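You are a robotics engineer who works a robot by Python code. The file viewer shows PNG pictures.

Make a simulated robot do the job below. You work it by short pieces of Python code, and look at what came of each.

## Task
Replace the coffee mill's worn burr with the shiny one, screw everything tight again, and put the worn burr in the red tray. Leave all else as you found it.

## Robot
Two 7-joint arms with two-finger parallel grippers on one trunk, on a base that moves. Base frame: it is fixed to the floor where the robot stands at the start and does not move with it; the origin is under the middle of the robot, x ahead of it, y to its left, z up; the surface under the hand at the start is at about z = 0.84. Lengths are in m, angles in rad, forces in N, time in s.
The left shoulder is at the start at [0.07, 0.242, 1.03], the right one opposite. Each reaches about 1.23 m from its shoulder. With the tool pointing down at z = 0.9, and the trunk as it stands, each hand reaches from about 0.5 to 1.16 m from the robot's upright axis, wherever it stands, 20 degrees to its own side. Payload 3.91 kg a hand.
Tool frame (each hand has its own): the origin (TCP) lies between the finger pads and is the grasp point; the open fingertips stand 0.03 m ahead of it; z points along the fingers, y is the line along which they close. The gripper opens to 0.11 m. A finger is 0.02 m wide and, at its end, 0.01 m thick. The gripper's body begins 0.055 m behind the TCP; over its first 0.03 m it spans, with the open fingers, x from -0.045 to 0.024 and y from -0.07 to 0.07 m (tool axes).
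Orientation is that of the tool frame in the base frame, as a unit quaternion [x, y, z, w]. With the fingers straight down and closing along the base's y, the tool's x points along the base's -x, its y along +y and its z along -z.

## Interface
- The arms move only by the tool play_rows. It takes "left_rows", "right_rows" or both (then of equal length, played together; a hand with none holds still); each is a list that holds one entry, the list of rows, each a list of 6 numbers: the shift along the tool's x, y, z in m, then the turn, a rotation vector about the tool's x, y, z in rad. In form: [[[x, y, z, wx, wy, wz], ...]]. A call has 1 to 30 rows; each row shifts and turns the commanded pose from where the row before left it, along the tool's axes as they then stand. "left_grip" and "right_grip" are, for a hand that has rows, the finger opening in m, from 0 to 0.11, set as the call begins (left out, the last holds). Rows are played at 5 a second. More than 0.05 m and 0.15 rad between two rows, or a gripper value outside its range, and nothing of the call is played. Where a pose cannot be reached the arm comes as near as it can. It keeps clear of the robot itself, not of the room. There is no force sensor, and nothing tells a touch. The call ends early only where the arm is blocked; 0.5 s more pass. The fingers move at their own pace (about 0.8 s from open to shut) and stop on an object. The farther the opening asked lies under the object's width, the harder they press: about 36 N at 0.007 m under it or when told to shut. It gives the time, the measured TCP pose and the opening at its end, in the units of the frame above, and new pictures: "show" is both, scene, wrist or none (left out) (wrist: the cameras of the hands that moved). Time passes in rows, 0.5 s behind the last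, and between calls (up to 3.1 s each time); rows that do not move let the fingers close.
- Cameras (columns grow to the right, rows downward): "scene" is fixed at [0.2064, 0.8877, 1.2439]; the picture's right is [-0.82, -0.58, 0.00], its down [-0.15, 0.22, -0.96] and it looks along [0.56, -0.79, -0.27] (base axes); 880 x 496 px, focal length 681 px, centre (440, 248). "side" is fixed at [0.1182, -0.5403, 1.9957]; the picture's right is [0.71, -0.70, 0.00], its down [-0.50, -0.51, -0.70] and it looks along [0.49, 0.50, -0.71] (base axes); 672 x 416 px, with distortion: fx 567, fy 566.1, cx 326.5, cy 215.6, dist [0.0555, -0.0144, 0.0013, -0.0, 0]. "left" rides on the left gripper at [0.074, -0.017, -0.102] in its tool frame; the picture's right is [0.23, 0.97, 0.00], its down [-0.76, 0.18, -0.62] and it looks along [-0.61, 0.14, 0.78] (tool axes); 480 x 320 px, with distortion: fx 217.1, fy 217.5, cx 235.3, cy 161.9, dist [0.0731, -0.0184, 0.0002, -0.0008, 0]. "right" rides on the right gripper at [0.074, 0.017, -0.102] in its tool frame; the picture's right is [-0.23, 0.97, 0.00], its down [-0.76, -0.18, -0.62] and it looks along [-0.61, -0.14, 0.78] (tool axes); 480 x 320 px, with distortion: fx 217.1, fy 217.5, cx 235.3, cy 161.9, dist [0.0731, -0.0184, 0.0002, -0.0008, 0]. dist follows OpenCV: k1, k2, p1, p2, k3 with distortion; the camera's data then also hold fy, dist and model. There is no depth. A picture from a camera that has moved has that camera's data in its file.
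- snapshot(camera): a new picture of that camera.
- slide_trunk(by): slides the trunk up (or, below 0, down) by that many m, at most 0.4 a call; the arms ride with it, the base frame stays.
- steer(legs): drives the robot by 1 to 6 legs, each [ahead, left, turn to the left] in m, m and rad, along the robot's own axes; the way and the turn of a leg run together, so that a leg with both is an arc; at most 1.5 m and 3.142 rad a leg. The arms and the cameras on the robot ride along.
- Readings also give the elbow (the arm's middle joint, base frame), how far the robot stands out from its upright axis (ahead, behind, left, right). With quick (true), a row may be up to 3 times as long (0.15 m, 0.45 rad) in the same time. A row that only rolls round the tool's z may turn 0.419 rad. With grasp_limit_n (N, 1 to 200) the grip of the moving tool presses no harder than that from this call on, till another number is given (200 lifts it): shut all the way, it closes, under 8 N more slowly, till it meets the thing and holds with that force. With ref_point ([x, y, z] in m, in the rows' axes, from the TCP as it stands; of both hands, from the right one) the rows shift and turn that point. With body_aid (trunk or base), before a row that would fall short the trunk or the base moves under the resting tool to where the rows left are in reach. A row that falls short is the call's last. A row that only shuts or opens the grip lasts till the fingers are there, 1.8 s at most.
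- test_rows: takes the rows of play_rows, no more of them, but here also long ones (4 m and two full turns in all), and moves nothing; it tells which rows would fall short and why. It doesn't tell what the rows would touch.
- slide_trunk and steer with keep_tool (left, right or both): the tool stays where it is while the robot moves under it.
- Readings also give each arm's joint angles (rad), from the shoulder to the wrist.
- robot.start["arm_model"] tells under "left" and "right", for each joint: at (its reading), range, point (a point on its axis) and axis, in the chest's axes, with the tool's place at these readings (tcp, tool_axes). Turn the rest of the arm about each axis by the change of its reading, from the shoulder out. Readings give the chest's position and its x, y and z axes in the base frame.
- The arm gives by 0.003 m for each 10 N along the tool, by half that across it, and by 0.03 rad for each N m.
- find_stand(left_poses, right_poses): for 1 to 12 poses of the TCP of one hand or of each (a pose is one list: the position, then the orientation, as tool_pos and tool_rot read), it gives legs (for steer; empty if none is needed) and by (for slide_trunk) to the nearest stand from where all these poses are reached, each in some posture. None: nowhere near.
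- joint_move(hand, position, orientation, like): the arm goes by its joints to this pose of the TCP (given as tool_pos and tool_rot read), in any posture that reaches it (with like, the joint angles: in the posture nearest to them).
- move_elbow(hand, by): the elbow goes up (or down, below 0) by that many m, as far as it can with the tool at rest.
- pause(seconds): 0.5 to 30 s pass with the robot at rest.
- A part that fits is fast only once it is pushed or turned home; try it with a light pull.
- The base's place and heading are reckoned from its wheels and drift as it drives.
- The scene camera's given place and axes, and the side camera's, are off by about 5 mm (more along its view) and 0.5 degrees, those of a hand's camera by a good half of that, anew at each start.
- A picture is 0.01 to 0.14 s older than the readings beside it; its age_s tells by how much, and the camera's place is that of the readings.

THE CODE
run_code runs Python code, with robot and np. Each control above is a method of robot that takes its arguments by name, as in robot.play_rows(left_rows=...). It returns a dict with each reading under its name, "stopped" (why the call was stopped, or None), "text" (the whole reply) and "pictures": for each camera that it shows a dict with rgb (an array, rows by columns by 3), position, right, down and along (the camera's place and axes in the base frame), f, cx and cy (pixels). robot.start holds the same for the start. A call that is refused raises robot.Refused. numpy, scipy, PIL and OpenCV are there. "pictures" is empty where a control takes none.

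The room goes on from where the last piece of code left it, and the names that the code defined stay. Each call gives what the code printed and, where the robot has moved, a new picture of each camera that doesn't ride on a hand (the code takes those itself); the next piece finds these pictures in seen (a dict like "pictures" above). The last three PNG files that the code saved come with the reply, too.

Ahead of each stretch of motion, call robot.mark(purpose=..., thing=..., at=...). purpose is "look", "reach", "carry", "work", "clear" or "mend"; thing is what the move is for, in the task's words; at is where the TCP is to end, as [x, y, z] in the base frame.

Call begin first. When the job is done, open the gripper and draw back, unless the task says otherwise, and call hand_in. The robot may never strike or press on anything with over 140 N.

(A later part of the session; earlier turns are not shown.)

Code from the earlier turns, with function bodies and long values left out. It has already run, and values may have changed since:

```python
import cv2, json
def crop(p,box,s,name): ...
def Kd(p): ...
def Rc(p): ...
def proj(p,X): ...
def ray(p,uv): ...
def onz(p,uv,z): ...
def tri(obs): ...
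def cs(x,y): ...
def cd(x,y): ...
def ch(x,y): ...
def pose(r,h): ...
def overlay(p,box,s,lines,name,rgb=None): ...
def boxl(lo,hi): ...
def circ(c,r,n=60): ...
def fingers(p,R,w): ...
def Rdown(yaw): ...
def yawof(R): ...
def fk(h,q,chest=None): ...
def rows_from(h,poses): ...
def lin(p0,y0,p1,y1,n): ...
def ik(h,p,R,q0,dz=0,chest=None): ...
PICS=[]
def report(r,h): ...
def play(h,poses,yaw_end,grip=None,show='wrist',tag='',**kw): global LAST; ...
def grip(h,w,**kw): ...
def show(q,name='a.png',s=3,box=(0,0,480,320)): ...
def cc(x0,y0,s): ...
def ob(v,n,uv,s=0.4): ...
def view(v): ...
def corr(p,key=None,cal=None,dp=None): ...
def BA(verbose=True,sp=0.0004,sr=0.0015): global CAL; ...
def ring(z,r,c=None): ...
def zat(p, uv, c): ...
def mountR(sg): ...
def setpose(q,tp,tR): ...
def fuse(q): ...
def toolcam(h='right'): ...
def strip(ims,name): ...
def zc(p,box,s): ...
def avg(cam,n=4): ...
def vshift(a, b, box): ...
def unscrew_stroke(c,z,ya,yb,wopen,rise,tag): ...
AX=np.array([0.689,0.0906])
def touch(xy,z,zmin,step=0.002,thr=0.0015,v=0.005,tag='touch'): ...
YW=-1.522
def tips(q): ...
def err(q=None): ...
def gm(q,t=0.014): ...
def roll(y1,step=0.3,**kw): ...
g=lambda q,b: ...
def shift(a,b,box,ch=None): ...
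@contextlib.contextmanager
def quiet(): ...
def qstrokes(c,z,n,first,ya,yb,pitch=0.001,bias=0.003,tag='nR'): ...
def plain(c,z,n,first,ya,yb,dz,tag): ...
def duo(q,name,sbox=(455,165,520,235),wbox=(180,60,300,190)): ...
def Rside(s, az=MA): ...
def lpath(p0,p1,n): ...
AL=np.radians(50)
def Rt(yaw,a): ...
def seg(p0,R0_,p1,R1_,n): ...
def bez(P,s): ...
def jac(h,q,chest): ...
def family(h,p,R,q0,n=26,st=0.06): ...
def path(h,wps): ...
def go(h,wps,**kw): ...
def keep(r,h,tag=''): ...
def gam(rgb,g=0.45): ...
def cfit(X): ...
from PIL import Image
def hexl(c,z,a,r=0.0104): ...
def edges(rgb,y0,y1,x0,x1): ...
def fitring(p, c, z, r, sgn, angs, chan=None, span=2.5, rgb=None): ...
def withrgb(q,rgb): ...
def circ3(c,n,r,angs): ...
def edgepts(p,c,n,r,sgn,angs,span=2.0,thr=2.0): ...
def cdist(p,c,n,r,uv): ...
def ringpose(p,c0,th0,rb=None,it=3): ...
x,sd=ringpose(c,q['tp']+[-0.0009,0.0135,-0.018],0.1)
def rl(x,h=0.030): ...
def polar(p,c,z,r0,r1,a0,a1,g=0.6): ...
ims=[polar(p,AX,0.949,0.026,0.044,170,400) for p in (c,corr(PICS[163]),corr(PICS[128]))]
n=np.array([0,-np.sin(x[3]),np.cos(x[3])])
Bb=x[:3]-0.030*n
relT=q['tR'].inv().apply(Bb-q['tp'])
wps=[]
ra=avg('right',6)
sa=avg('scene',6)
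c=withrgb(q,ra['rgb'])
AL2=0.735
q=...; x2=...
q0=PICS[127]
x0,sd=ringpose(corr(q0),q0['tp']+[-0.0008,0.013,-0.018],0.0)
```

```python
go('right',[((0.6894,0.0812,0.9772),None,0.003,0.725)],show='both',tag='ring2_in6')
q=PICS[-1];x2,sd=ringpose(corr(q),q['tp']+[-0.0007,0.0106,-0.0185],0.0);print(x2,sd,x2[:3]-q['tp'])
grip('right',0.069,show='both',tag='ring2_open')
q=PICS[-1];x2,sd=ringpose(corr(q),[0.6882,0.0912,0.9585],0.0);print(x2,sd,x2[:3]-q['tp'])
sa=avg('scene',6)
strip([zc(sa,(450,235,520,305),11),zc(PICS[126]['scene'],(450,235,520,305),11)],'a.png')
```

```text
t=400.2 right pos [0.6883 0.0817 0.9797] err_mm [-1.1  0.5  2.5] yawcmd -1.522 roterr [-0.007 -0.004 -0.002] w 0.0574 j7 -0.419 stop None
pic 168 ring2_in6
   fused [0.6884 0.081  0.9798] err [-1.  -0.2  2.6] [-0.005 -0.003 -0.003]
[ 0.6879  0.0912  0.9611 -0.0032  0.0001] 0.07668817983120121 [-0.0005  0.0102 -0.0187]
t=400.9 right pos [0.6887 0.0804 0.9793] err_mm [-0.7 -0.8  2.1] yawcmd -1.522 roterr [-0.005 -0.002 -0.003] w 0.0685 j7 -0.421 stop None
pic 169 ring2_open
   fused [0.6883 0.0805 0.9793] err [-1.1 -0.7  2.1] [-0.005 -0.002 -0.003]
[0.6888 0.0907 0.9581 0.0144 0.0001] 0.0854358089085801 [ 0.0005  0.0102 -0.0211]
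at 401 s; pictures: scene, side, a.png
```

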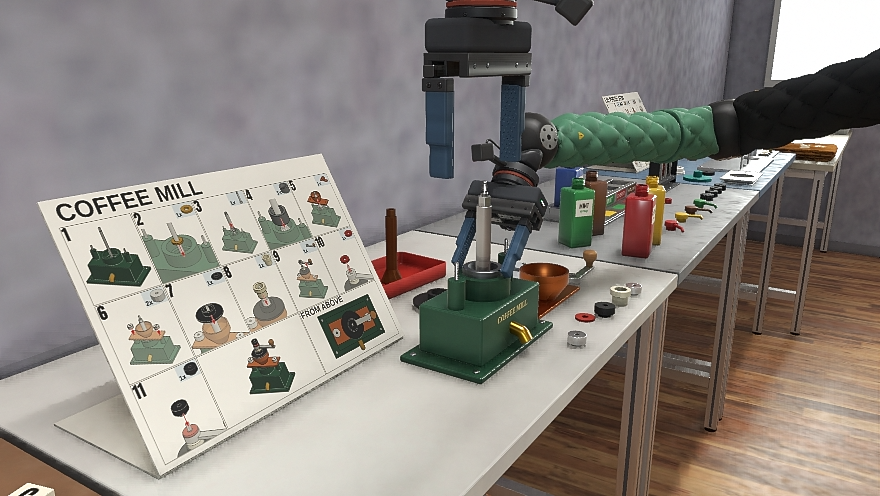

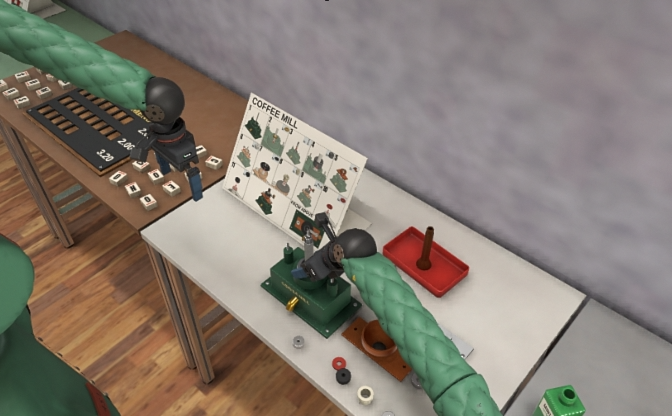

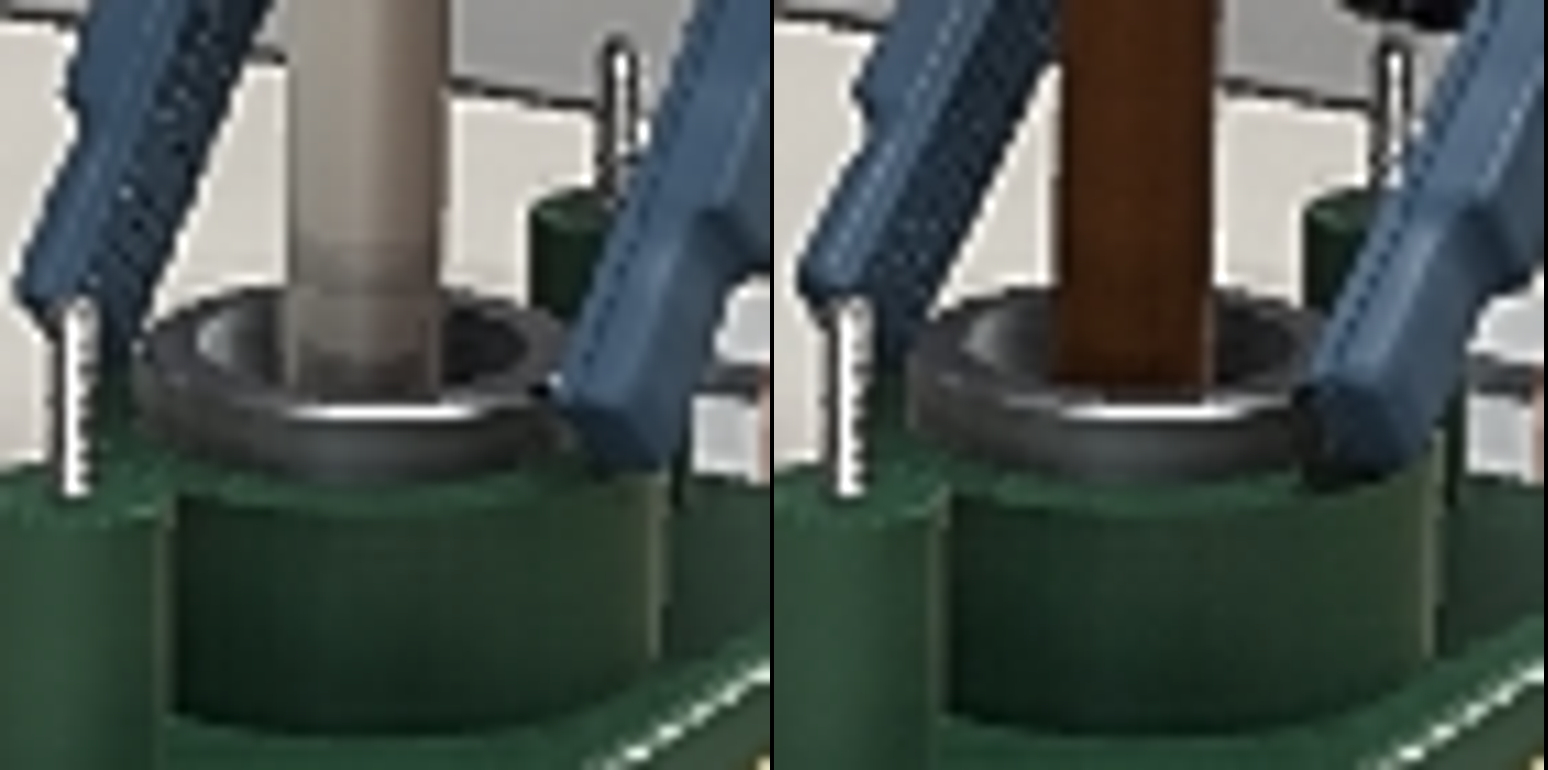

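```python
robot.mark(purpose='clear',thing='ring burr',at=[0.692,0.03,1.03])
go('right',[((0.6897,0.072,0.995),None,0.012),((0.692,0.03,1.03),None,0.025)],show='both',tag='ring2_left')
robot.mark(purpose='reach',thing='hopper',at=[0.6995,-0.127,0.913])
go('right',[((0.696,-0.04,1.04),None,None,0.35),((0.6995,-0.11,1.0),None,None,0.0),((0.6995,-0.127,0.937),None,0.02,0.0)],grip=0.10,show='both',tag='hop2_hover')
strip([zc(PICS[i],(120,0,360,210),3.3) for i in (-1,123)],'a.png')
q=PICS[-1];overlay(corr(q),(120,0,360,210),4,[ring(0.894,0.0425,(0.6995,-0.127))]+tips(q),'b.png')
```

```text
t=402.4 right pos [0.691  0.0308 1.0296] err_mm [-1.   0.8 -0.4] yawcmd -1.522 roterr [-0.005 -0.002 -0.003] w 0.0686 j7 -0.454 stop None
pic 170 ring2_left
   fused [0.6915 0.0313 1.0293] err [-0.5  1.3 -0.7] [-0.005 -0.002 -0.002]
t=404.8 right pos [ 0.6987 -0.1269  0.9378] err_mm [-0.8  0.1  0.8] yawcmd -1.522 roterr [-0.004  0.007 -0.004] w 0.0996 j7 -0.389 stop None
pic 171 hop2_hover
   fused [ 0.6985 -0.1269  0.9384] err [-1.   0.1  1.4] [-0.005  0.005 -0.004]
at 405 s; pictures: scene, side, a.png, b.png
```

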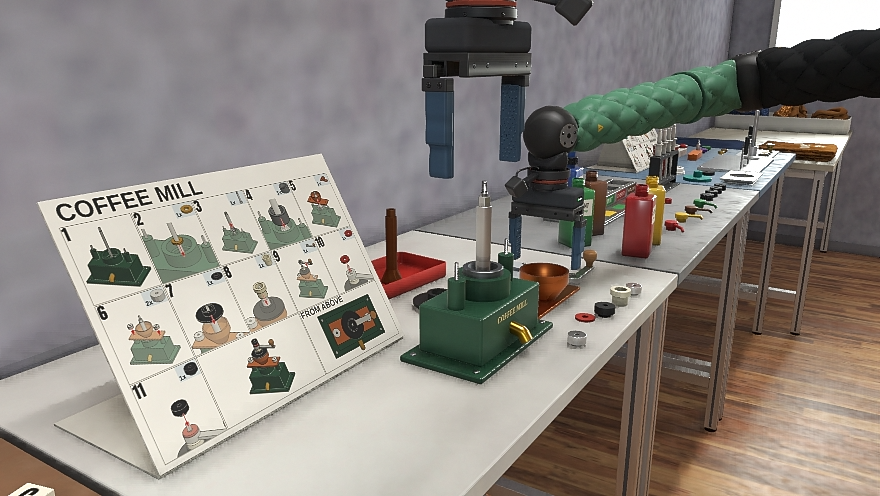

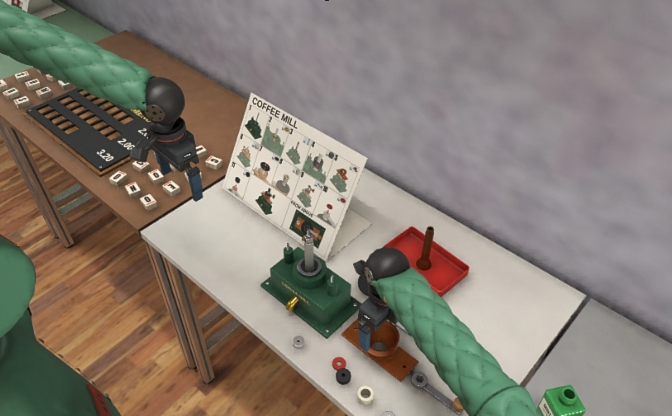

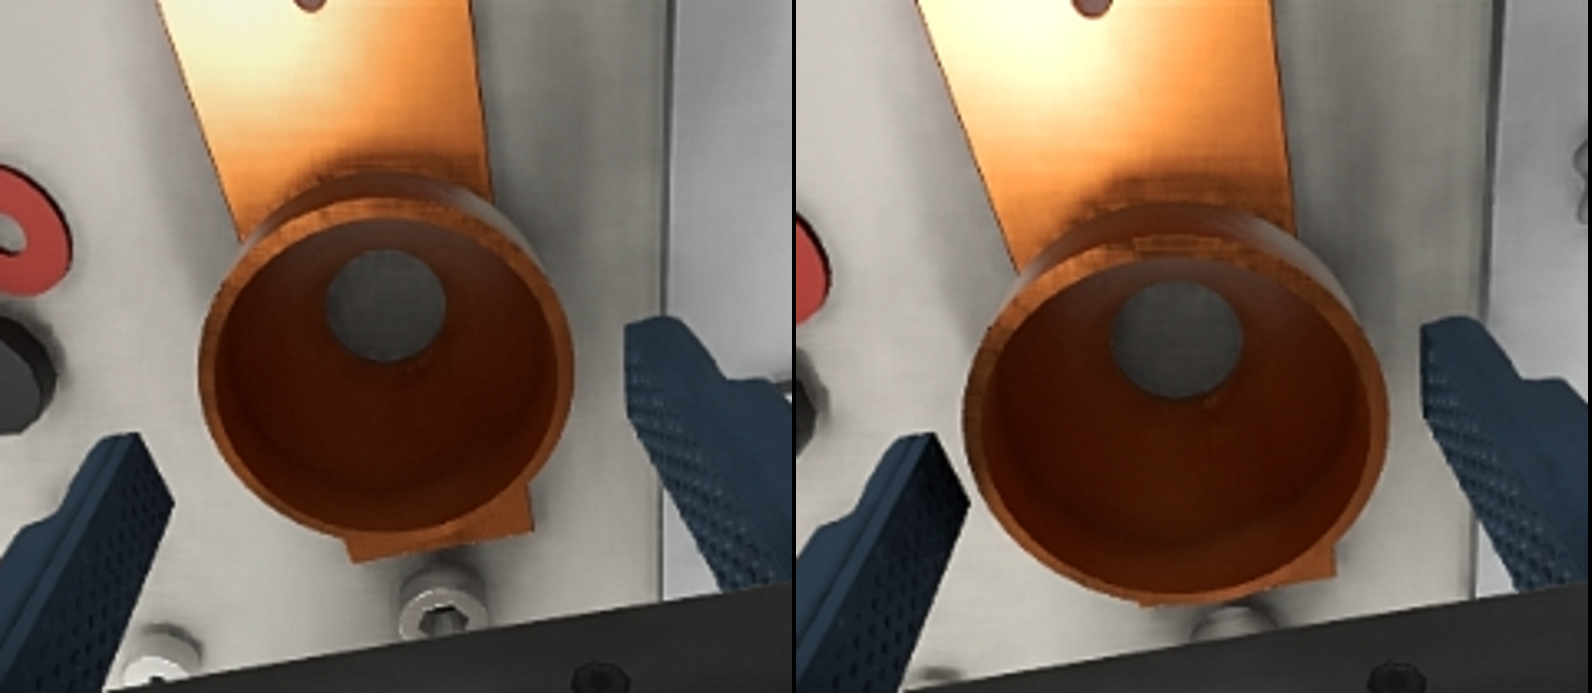

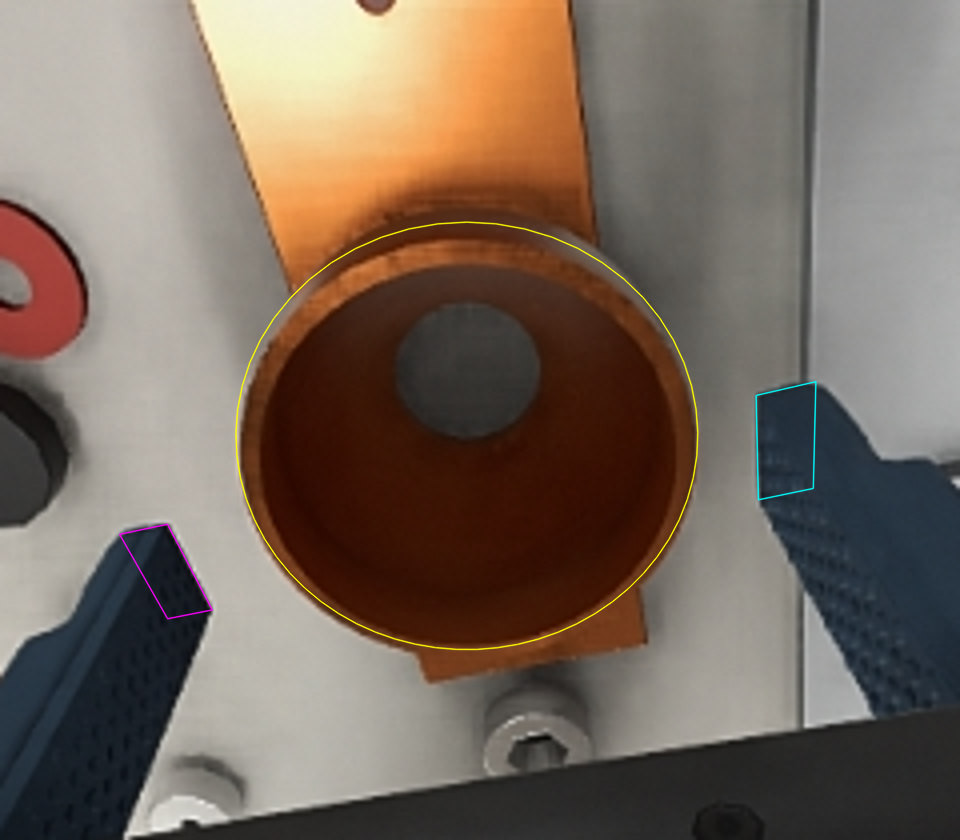

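```python
HP=np.array([0.6997,-0.127])
go('right',[((*HP,0.9132),None,0.01)],show='both',tag='hop2_around')
grip('right',0.0,show='both',tag='hop2_grip');iH2=len(PICS)-1
robot.mark(purpose='carry',thing='hopper onto the studs',at=[0.689,0.0906,1.033])
go('right',[((*HP,0.93),None,0.008),((*HP,1.0),None,0.025)],show='both',tag='hop2_lift')
strip([zc(PICS[i],(140,0,330,210),2.75) for i in (iH2,-1,119)],'a.png')
strip([zc(PICS[i],(195,0,235,12),13) for i in (iH2,-1,119)],'b.png')
```

```text
t=405.9 right pos [ 0.6986 -0.1276  0.9136] err_mm [-1.1 -0.6  0.4] yawcmd -1.522 roterr [-0.004  0.004 -0.004] w 0.0996 j7 -0.393 stop None
pic 172 hop2_around
   fused [ 0.6985 -0.1272  0.9137] err [-1.2 -0.2  0.5] [-0.005  0.003 -0.004]
t=406.9 right pos [ 0.6978 -0.1275  0.9137] err_mm [-1.9 -0.5  0.5] yawcmd -1.522 roterr [-0.003 -0.003 -0.006] w 0.0848 j7 -0.391 stop None
pic 173 hop2_grip
   fused [ 0.6975 -0.1274  0.9141] err [-2.2 -0.4  0.9] [-0.002 -0.003 -0.005]
t=408.7 right pos [ 0.6986 -0.1276  1.0004] err_mm [-1.1 -0.6  0.4] yawcmd -1.522 roterr [-0.003 -0.    -0.006] w 0.0848 j7 -0.384 stop None
pic 174 hop2_lift
   fused [ 0.6989 -0.1276  1.0009] err [-0.8 -0.6  0.9] [-0.002 -0.001 -0.006]
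at 409 s; pictures: scene, side, a.png, b.png
```

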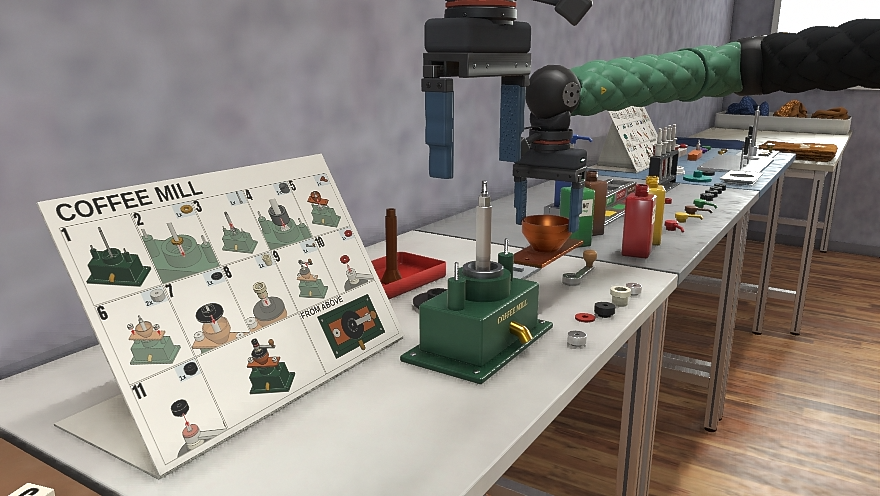

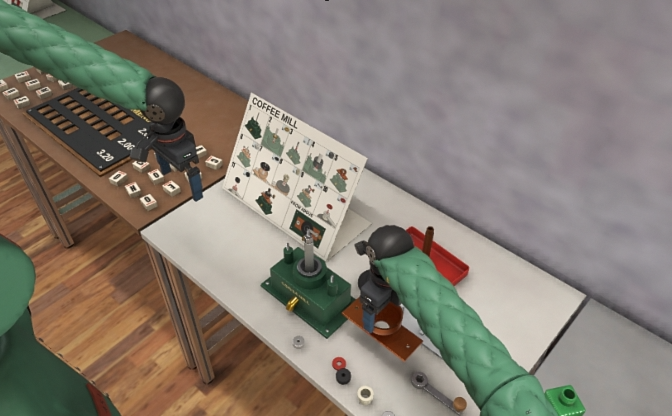

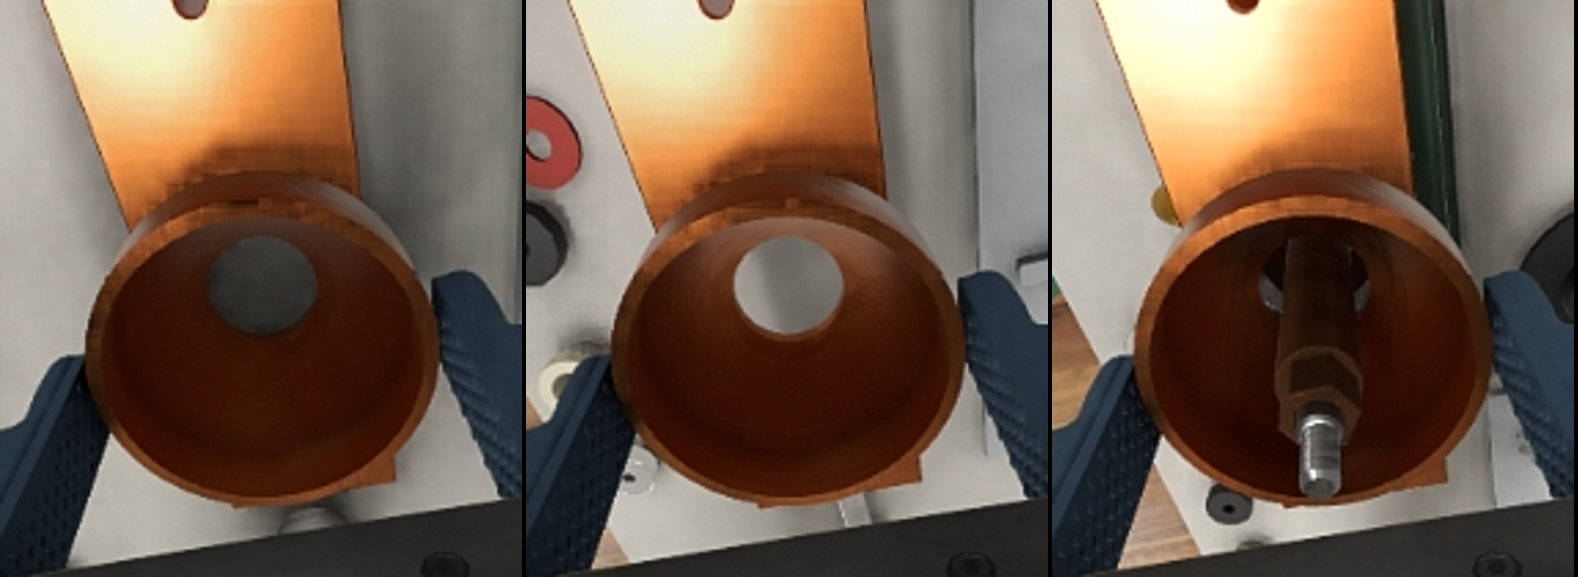

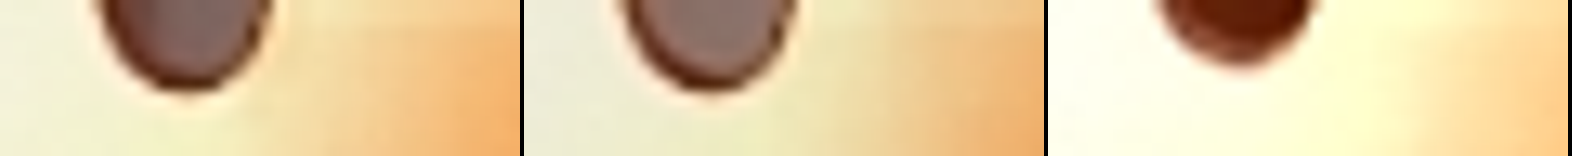

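```python
HX=np.array([0.6890,0.0906])
go('right',[((0.698,-0.112,1.09),None),((0.695,-0.045,1.172),None),((0.690,0.06,1.182),None),((*HX,1.175),None,0.02),((*HX,1.14),None,0.015),((*HX,1.08),None,0.02),((*HX,1.059),None,0.008)],show='both',tag='hop2_over')
ra=avg('right',6);sa=avg('scene',6);da=avg('side',6)
strip([zc(ra,(140,0,330,210),3.7),zc(PICS[119],(140,0,330,210),3.7)],'a.png')
Image.fromarray(np.vstack([zc(sa,(425,225,545,290),10),zc(PICS[119]['scene'],(425,225,545,290),10)])).save('b.png')
crop(da,(270,225,350,295),12,'c.png')
```

```text
t=413.5 right pos [0.6887 0.0919 1.059 ] err_mm [-0.3  1.3  0. ] yawcmd -1.522 roterr [-0.006 -0.    -0.006] w 0.0848 j7 -0.152 stop None
pic 175 hop2_over
   fused [0.6886 0.0923 1.0593] err [-0.4  1.7  0.3] [-0.004  0.    -0.005]
at 414 s; pictures: scene, side, a.png, b.png, c.png
```

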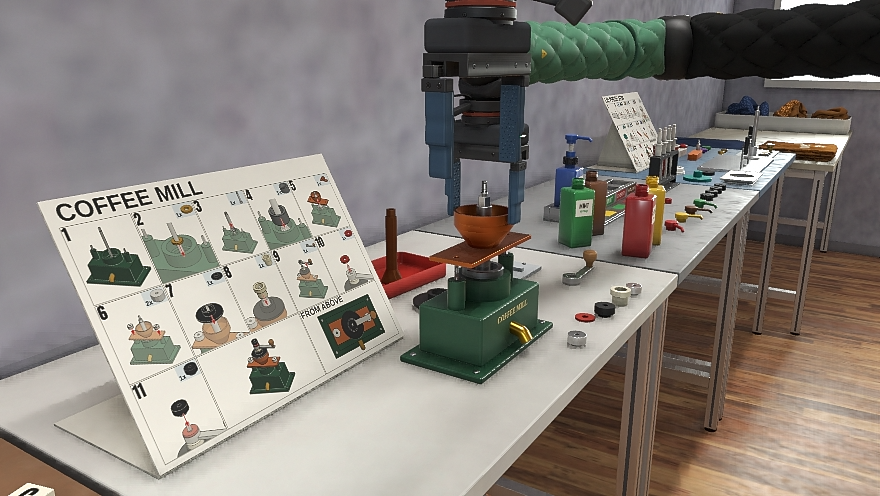

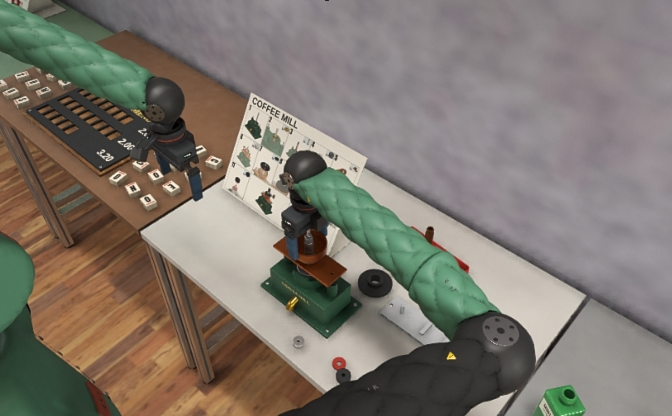

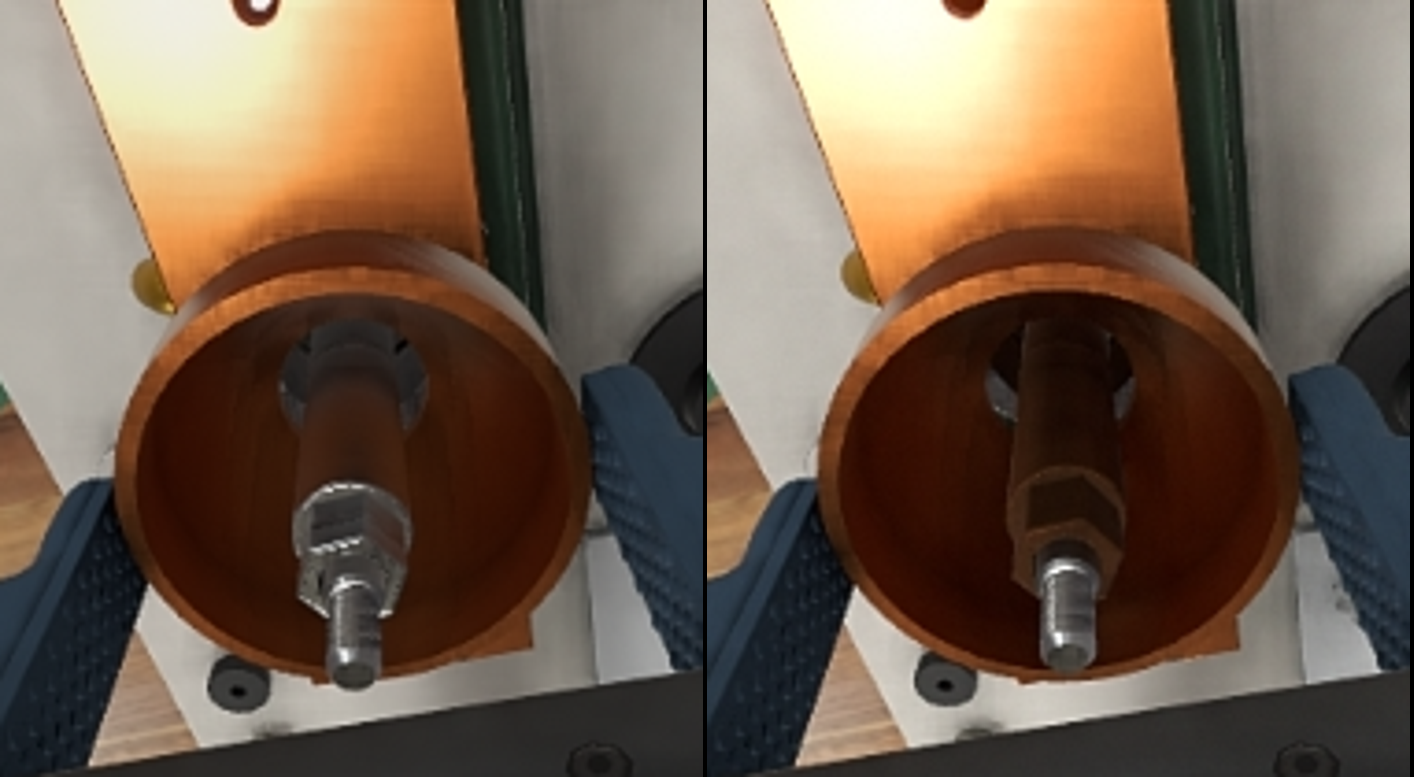

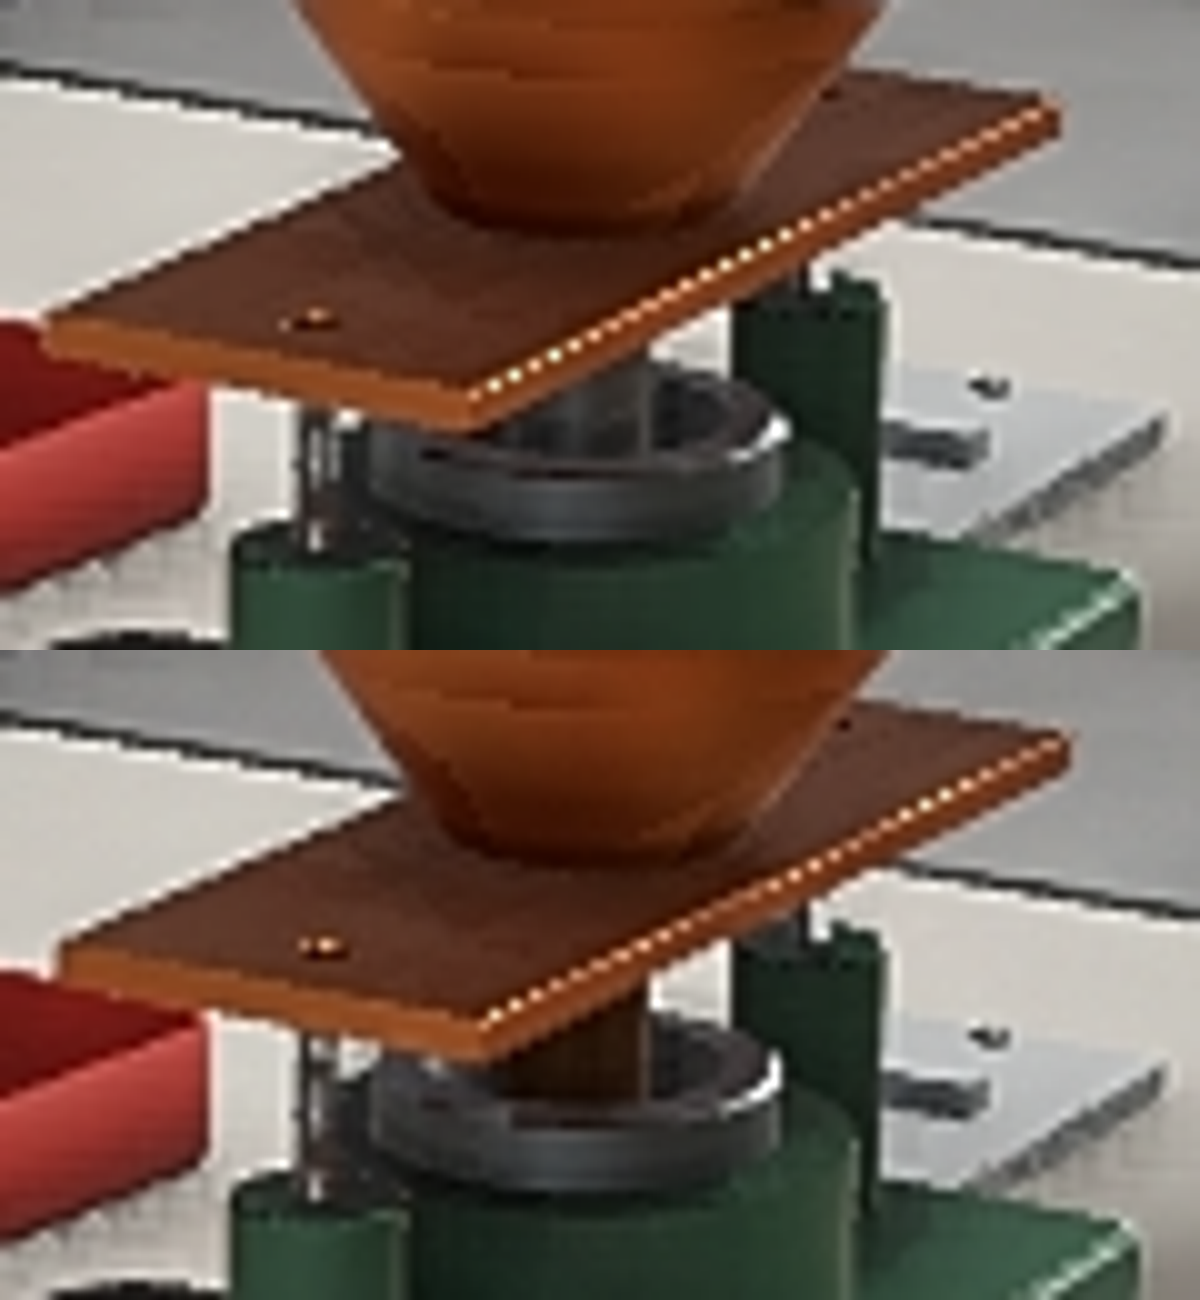

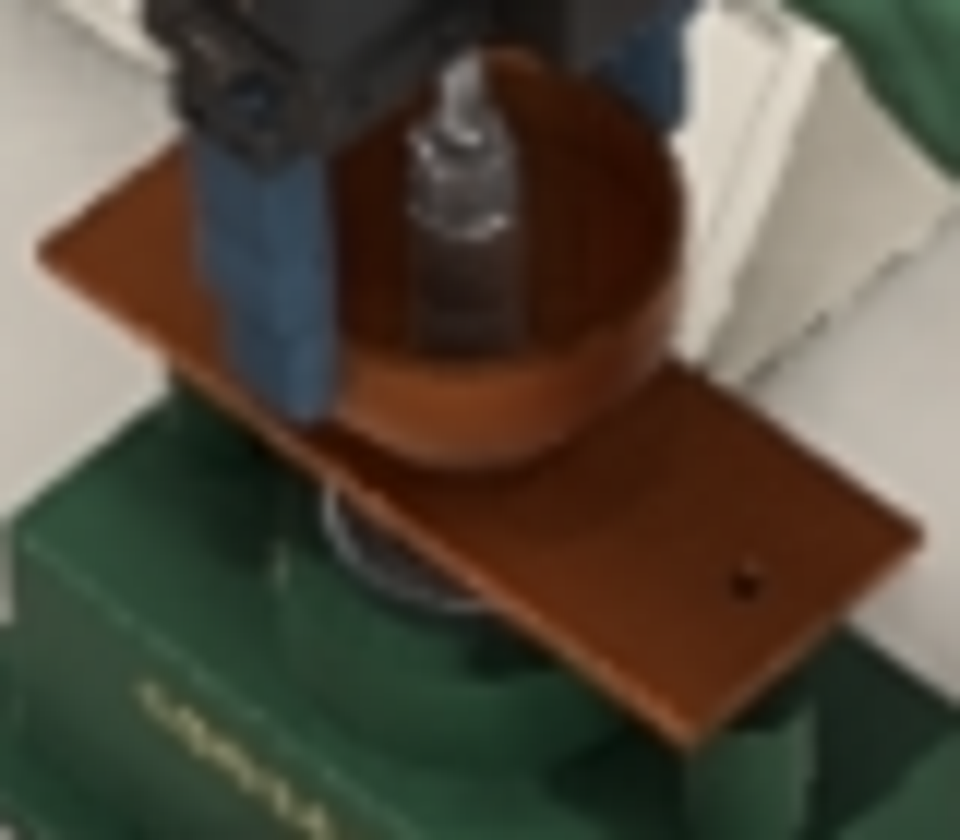

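```python
q=PICS[-1];c=withrgb(q,ra['rgb'])
zb=q['tp'][2]-0.0745
NLx=np.array([0.686,0.162]);NRx=np.array([0.6926,0.0189])
im1=overlay(c,(194,0,224,16),26,[ring(0.981,0.0025,NLx),ring(zb+0.005,0.0035,NLx)],None)
im2=zc(ra,(194,0,224,16),26)
im3=zc(PICS[118],(194,0,224,16),26);im4=zc(PICS[119],(194,0,224,16),26)
Image.fromarray(np.vstack([np.hstack([im1,im2]),np.hstack([im3,im4])])).save('a.png')
def plate(c,z,yaw,L=0.093,W=0.036):
    R=np.array([[np.cos(yaw),-np.sin(yaw)],[np.sin(yaw),np.cos(yaw)]]);P=np.array([[W,L],[-W,L],[-W,-L],[W,-L],[W,L]])@R.T+c
    return np.c_[P,np.full(5,z)]
overlay(corr(da),(270,225,350,295),12,[ring(zb+0.005,0.0035,NRx),plate(AX,zb+0.005,0.049)],'c.png')
overlay(corr(sa),(425,225,545,290),12,[ring(zb+0.005,0.0035,NRx),ring(zb+0.005,0.0035,NLx),plate(AX,zb+0.005,0.049),ring(0.965,0.0025,NLx),ring(0.965,0.0025,NRx)],'b.png')
```

```text
at 414 s; pictures: a.png, c.png, b.png
```

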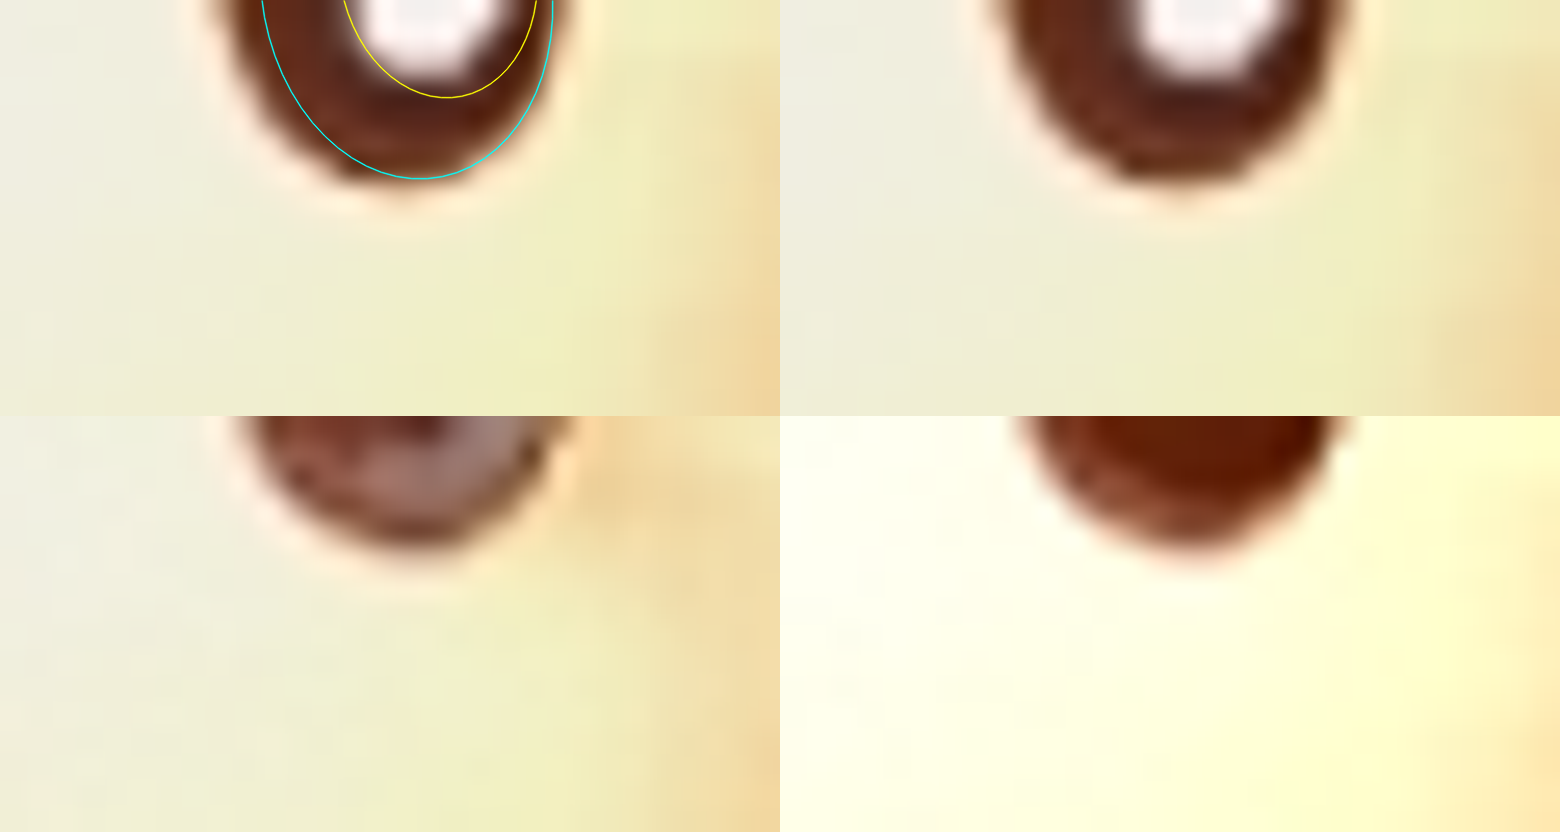

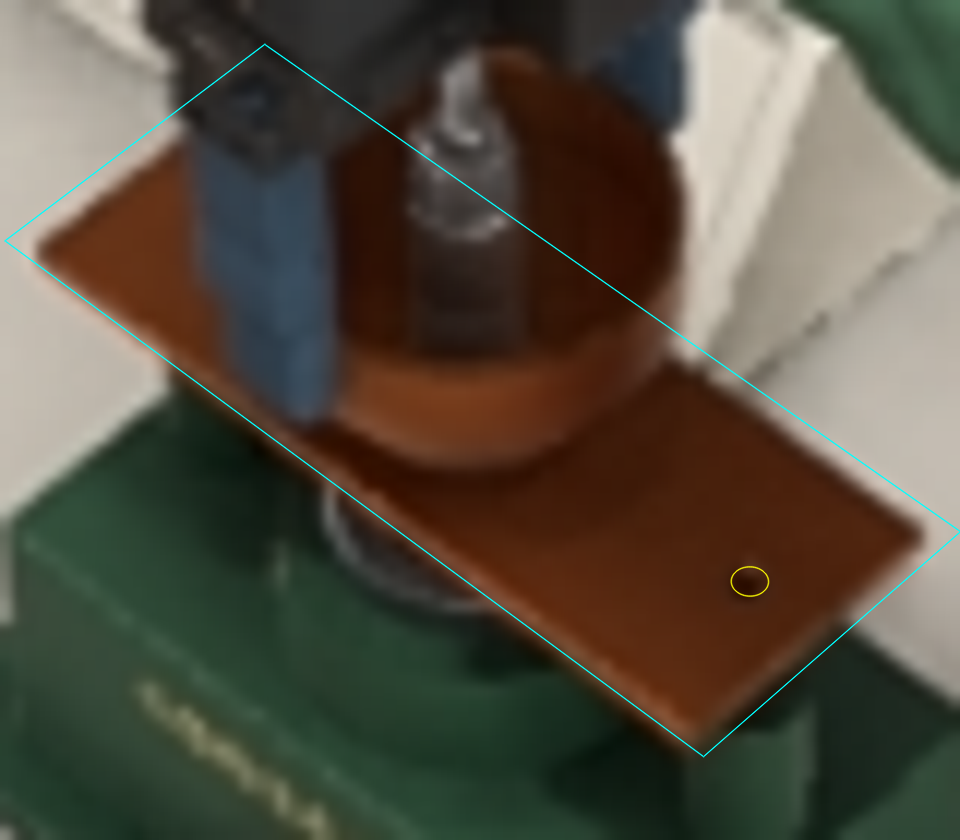

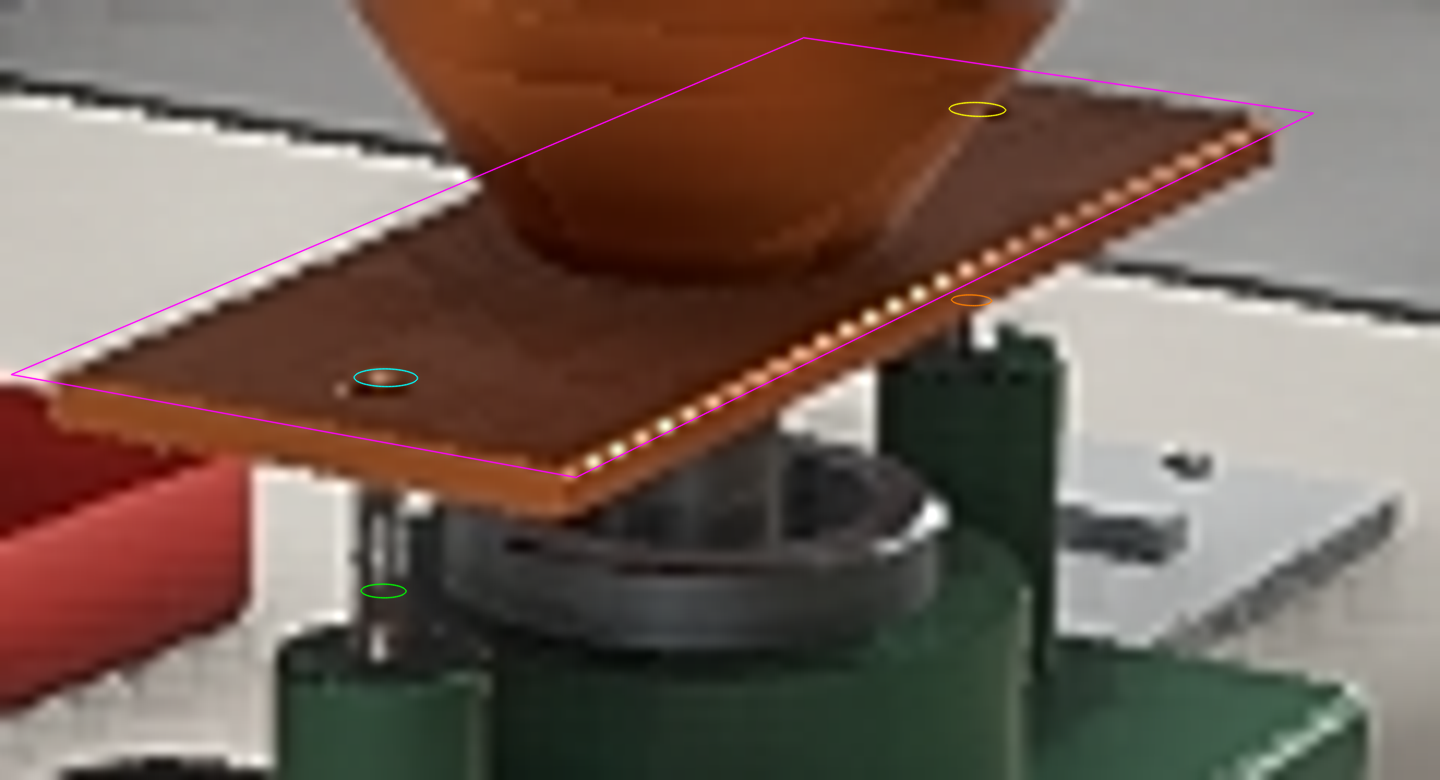

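```python
HX=np.array([0.6889,0.0899])
go('right',[((*HX,1.0515),None,0.003)],show='both',tag='hop2_in1')
if err()[2]<0.002:
    go('right',[((*HX,1.046),None,0.003)],show='both',tag='hop2_in2')
ra=avg('right',4);sa=avg('scene',4)
strip([zc(ra,(140,0,330,210),3.7),zc(PICS[175],(140,0,330,210),3.7)],'a.png')
crop(sa,(425,225,545,290),11,'b.png')
```

```text
t=414.5 right pos [0.6891 0.0919 1.0523] err_mm [0.2 2.  0.8] yawcmd -1.522 roterr [-0.003 -0.    -0.006] w 0.0848 j7 -0.152 stop None
pic 176 hop2_in1
   fused [0.6894 0.0916 1.0528] err [0.5 1.7 1.3] [-0.002  0.    -0.006]
t=415.3 right pos [0.688  0.0914 1.0463] err_mm [-0.9  1.5  0.3] yawcmd -1.522 roterr [-0.001 -0.001 -0.002] w 0.0848 j7 -0.152 stop None
pic 177 hop2_in2
   fused [0.6878 0.0918 1.0467] err [-1.1  1.9  0.7] [-0.003 -0.002 -0.002]
at 415 s; pictures: scene, side, a.png, b.png
```

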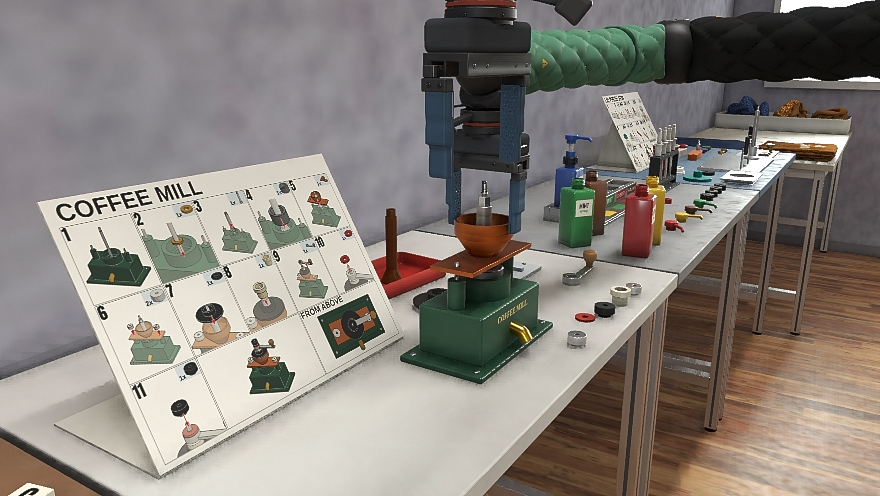

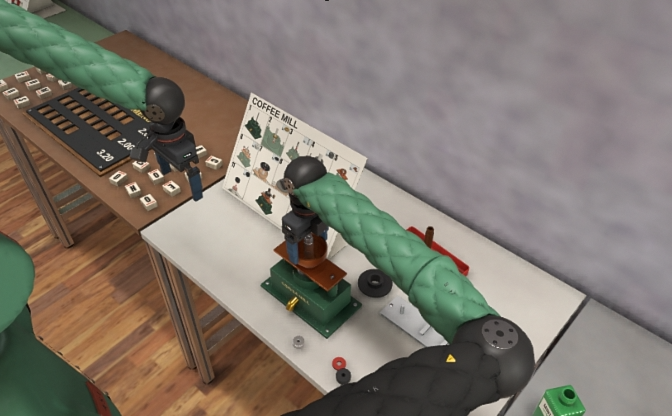

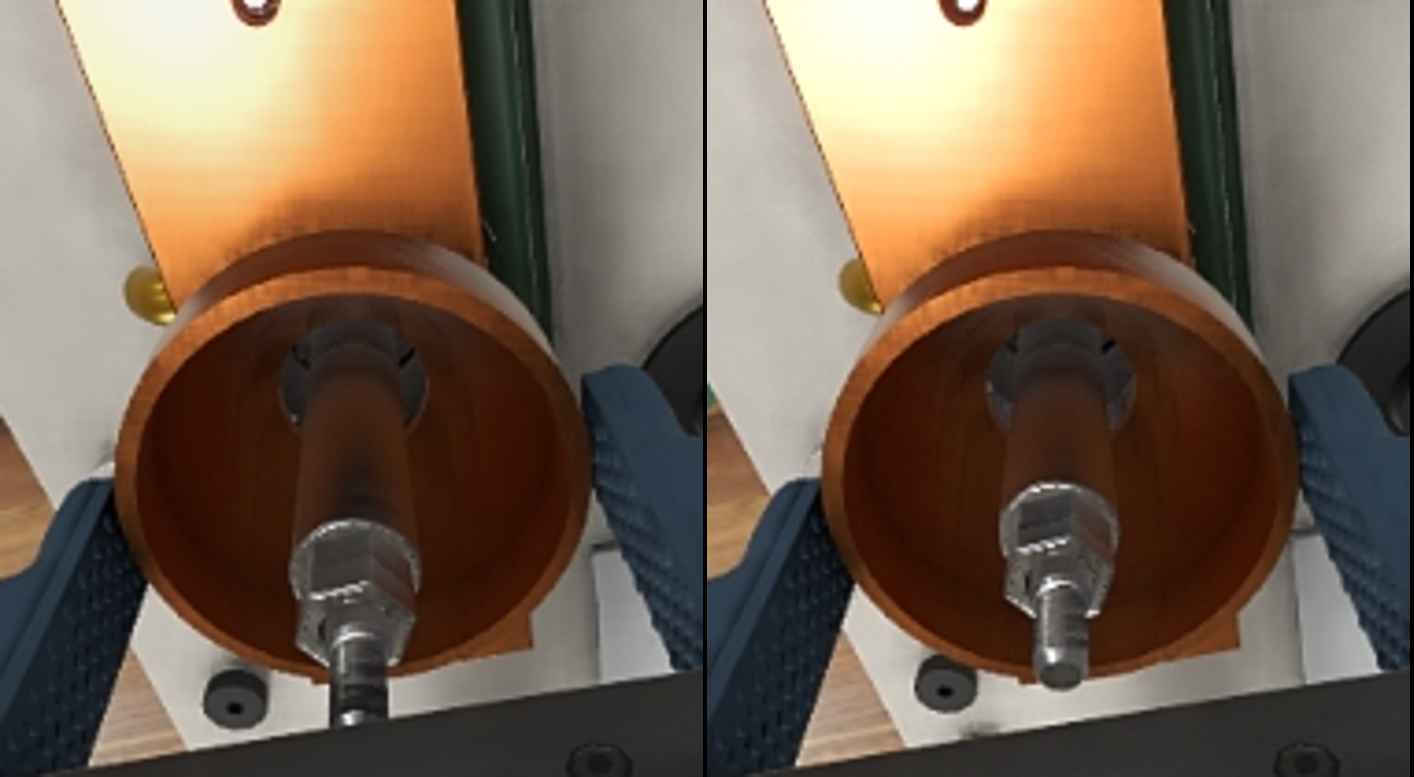

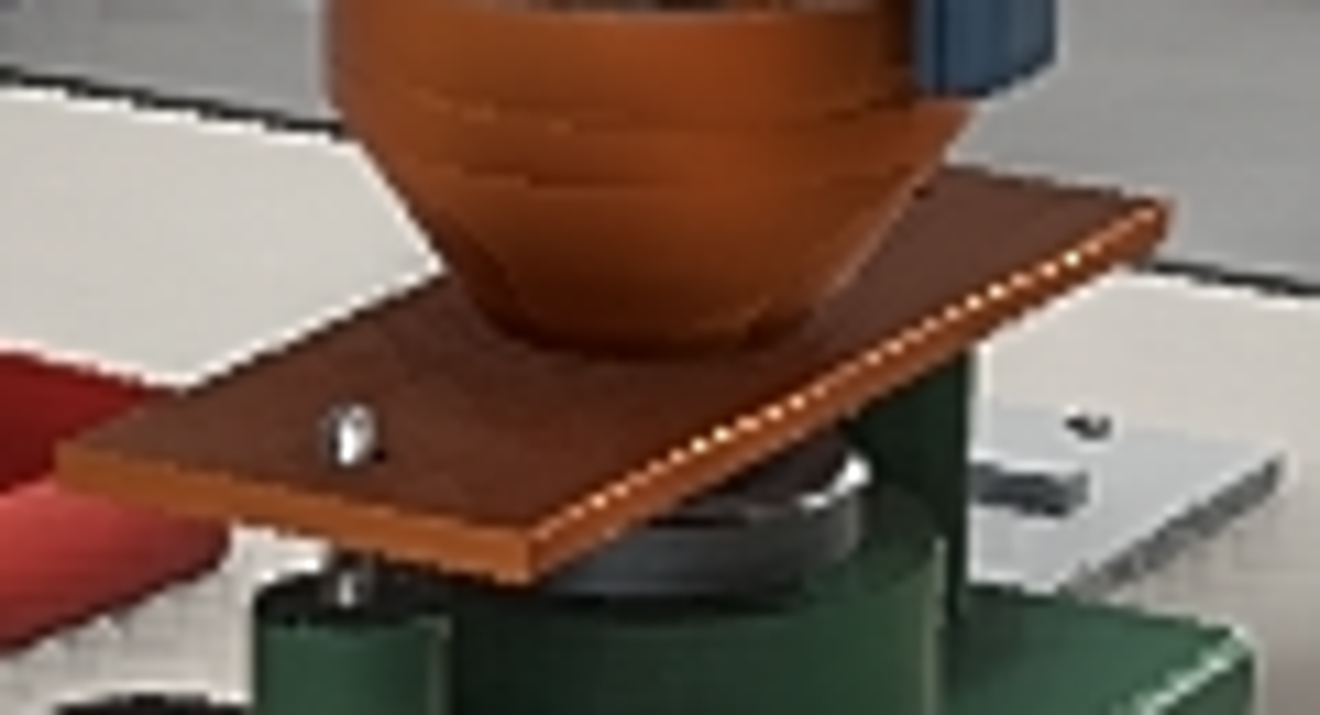

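```python
HX=np.array([0.6892,0.0895])
go('right',[((*HX,1.0312),None,0.004)],show='both',tag='hop2_seat')
ra=avg('right',4);sa=avg('scene',4);da=avg('side',4)
Image.fromarray(np.vstack([zc(sa,(425,225,545,290),10),zc(PICS[118]['scene'],(425,225,545,290),10)])).save('b.png')
strip([zc(ra,(140,0,330,210),3.7),zc(PICS[118],(140,0,330,210),3.7)],'a.png')
crop(da,(270,225,350,305),10,'c.png')
```

```text
t=416.4 right pos [0.6882 0.0908 1.0338] err_mm [-1.   1.3  2.6] yawcmd -1.522 roterr [-0.003 -0.003 -0.001] w 0.0848 j7 -0.154 stop None
pic 178 hop2_seat
   fused [0.6881 0.0917 1.0341] err [-1.1  2.2  2.9] [-0.002 -0.004 -0.   ]
at 416 s; pictures: scene, side, b.png, a.png, c.png
```

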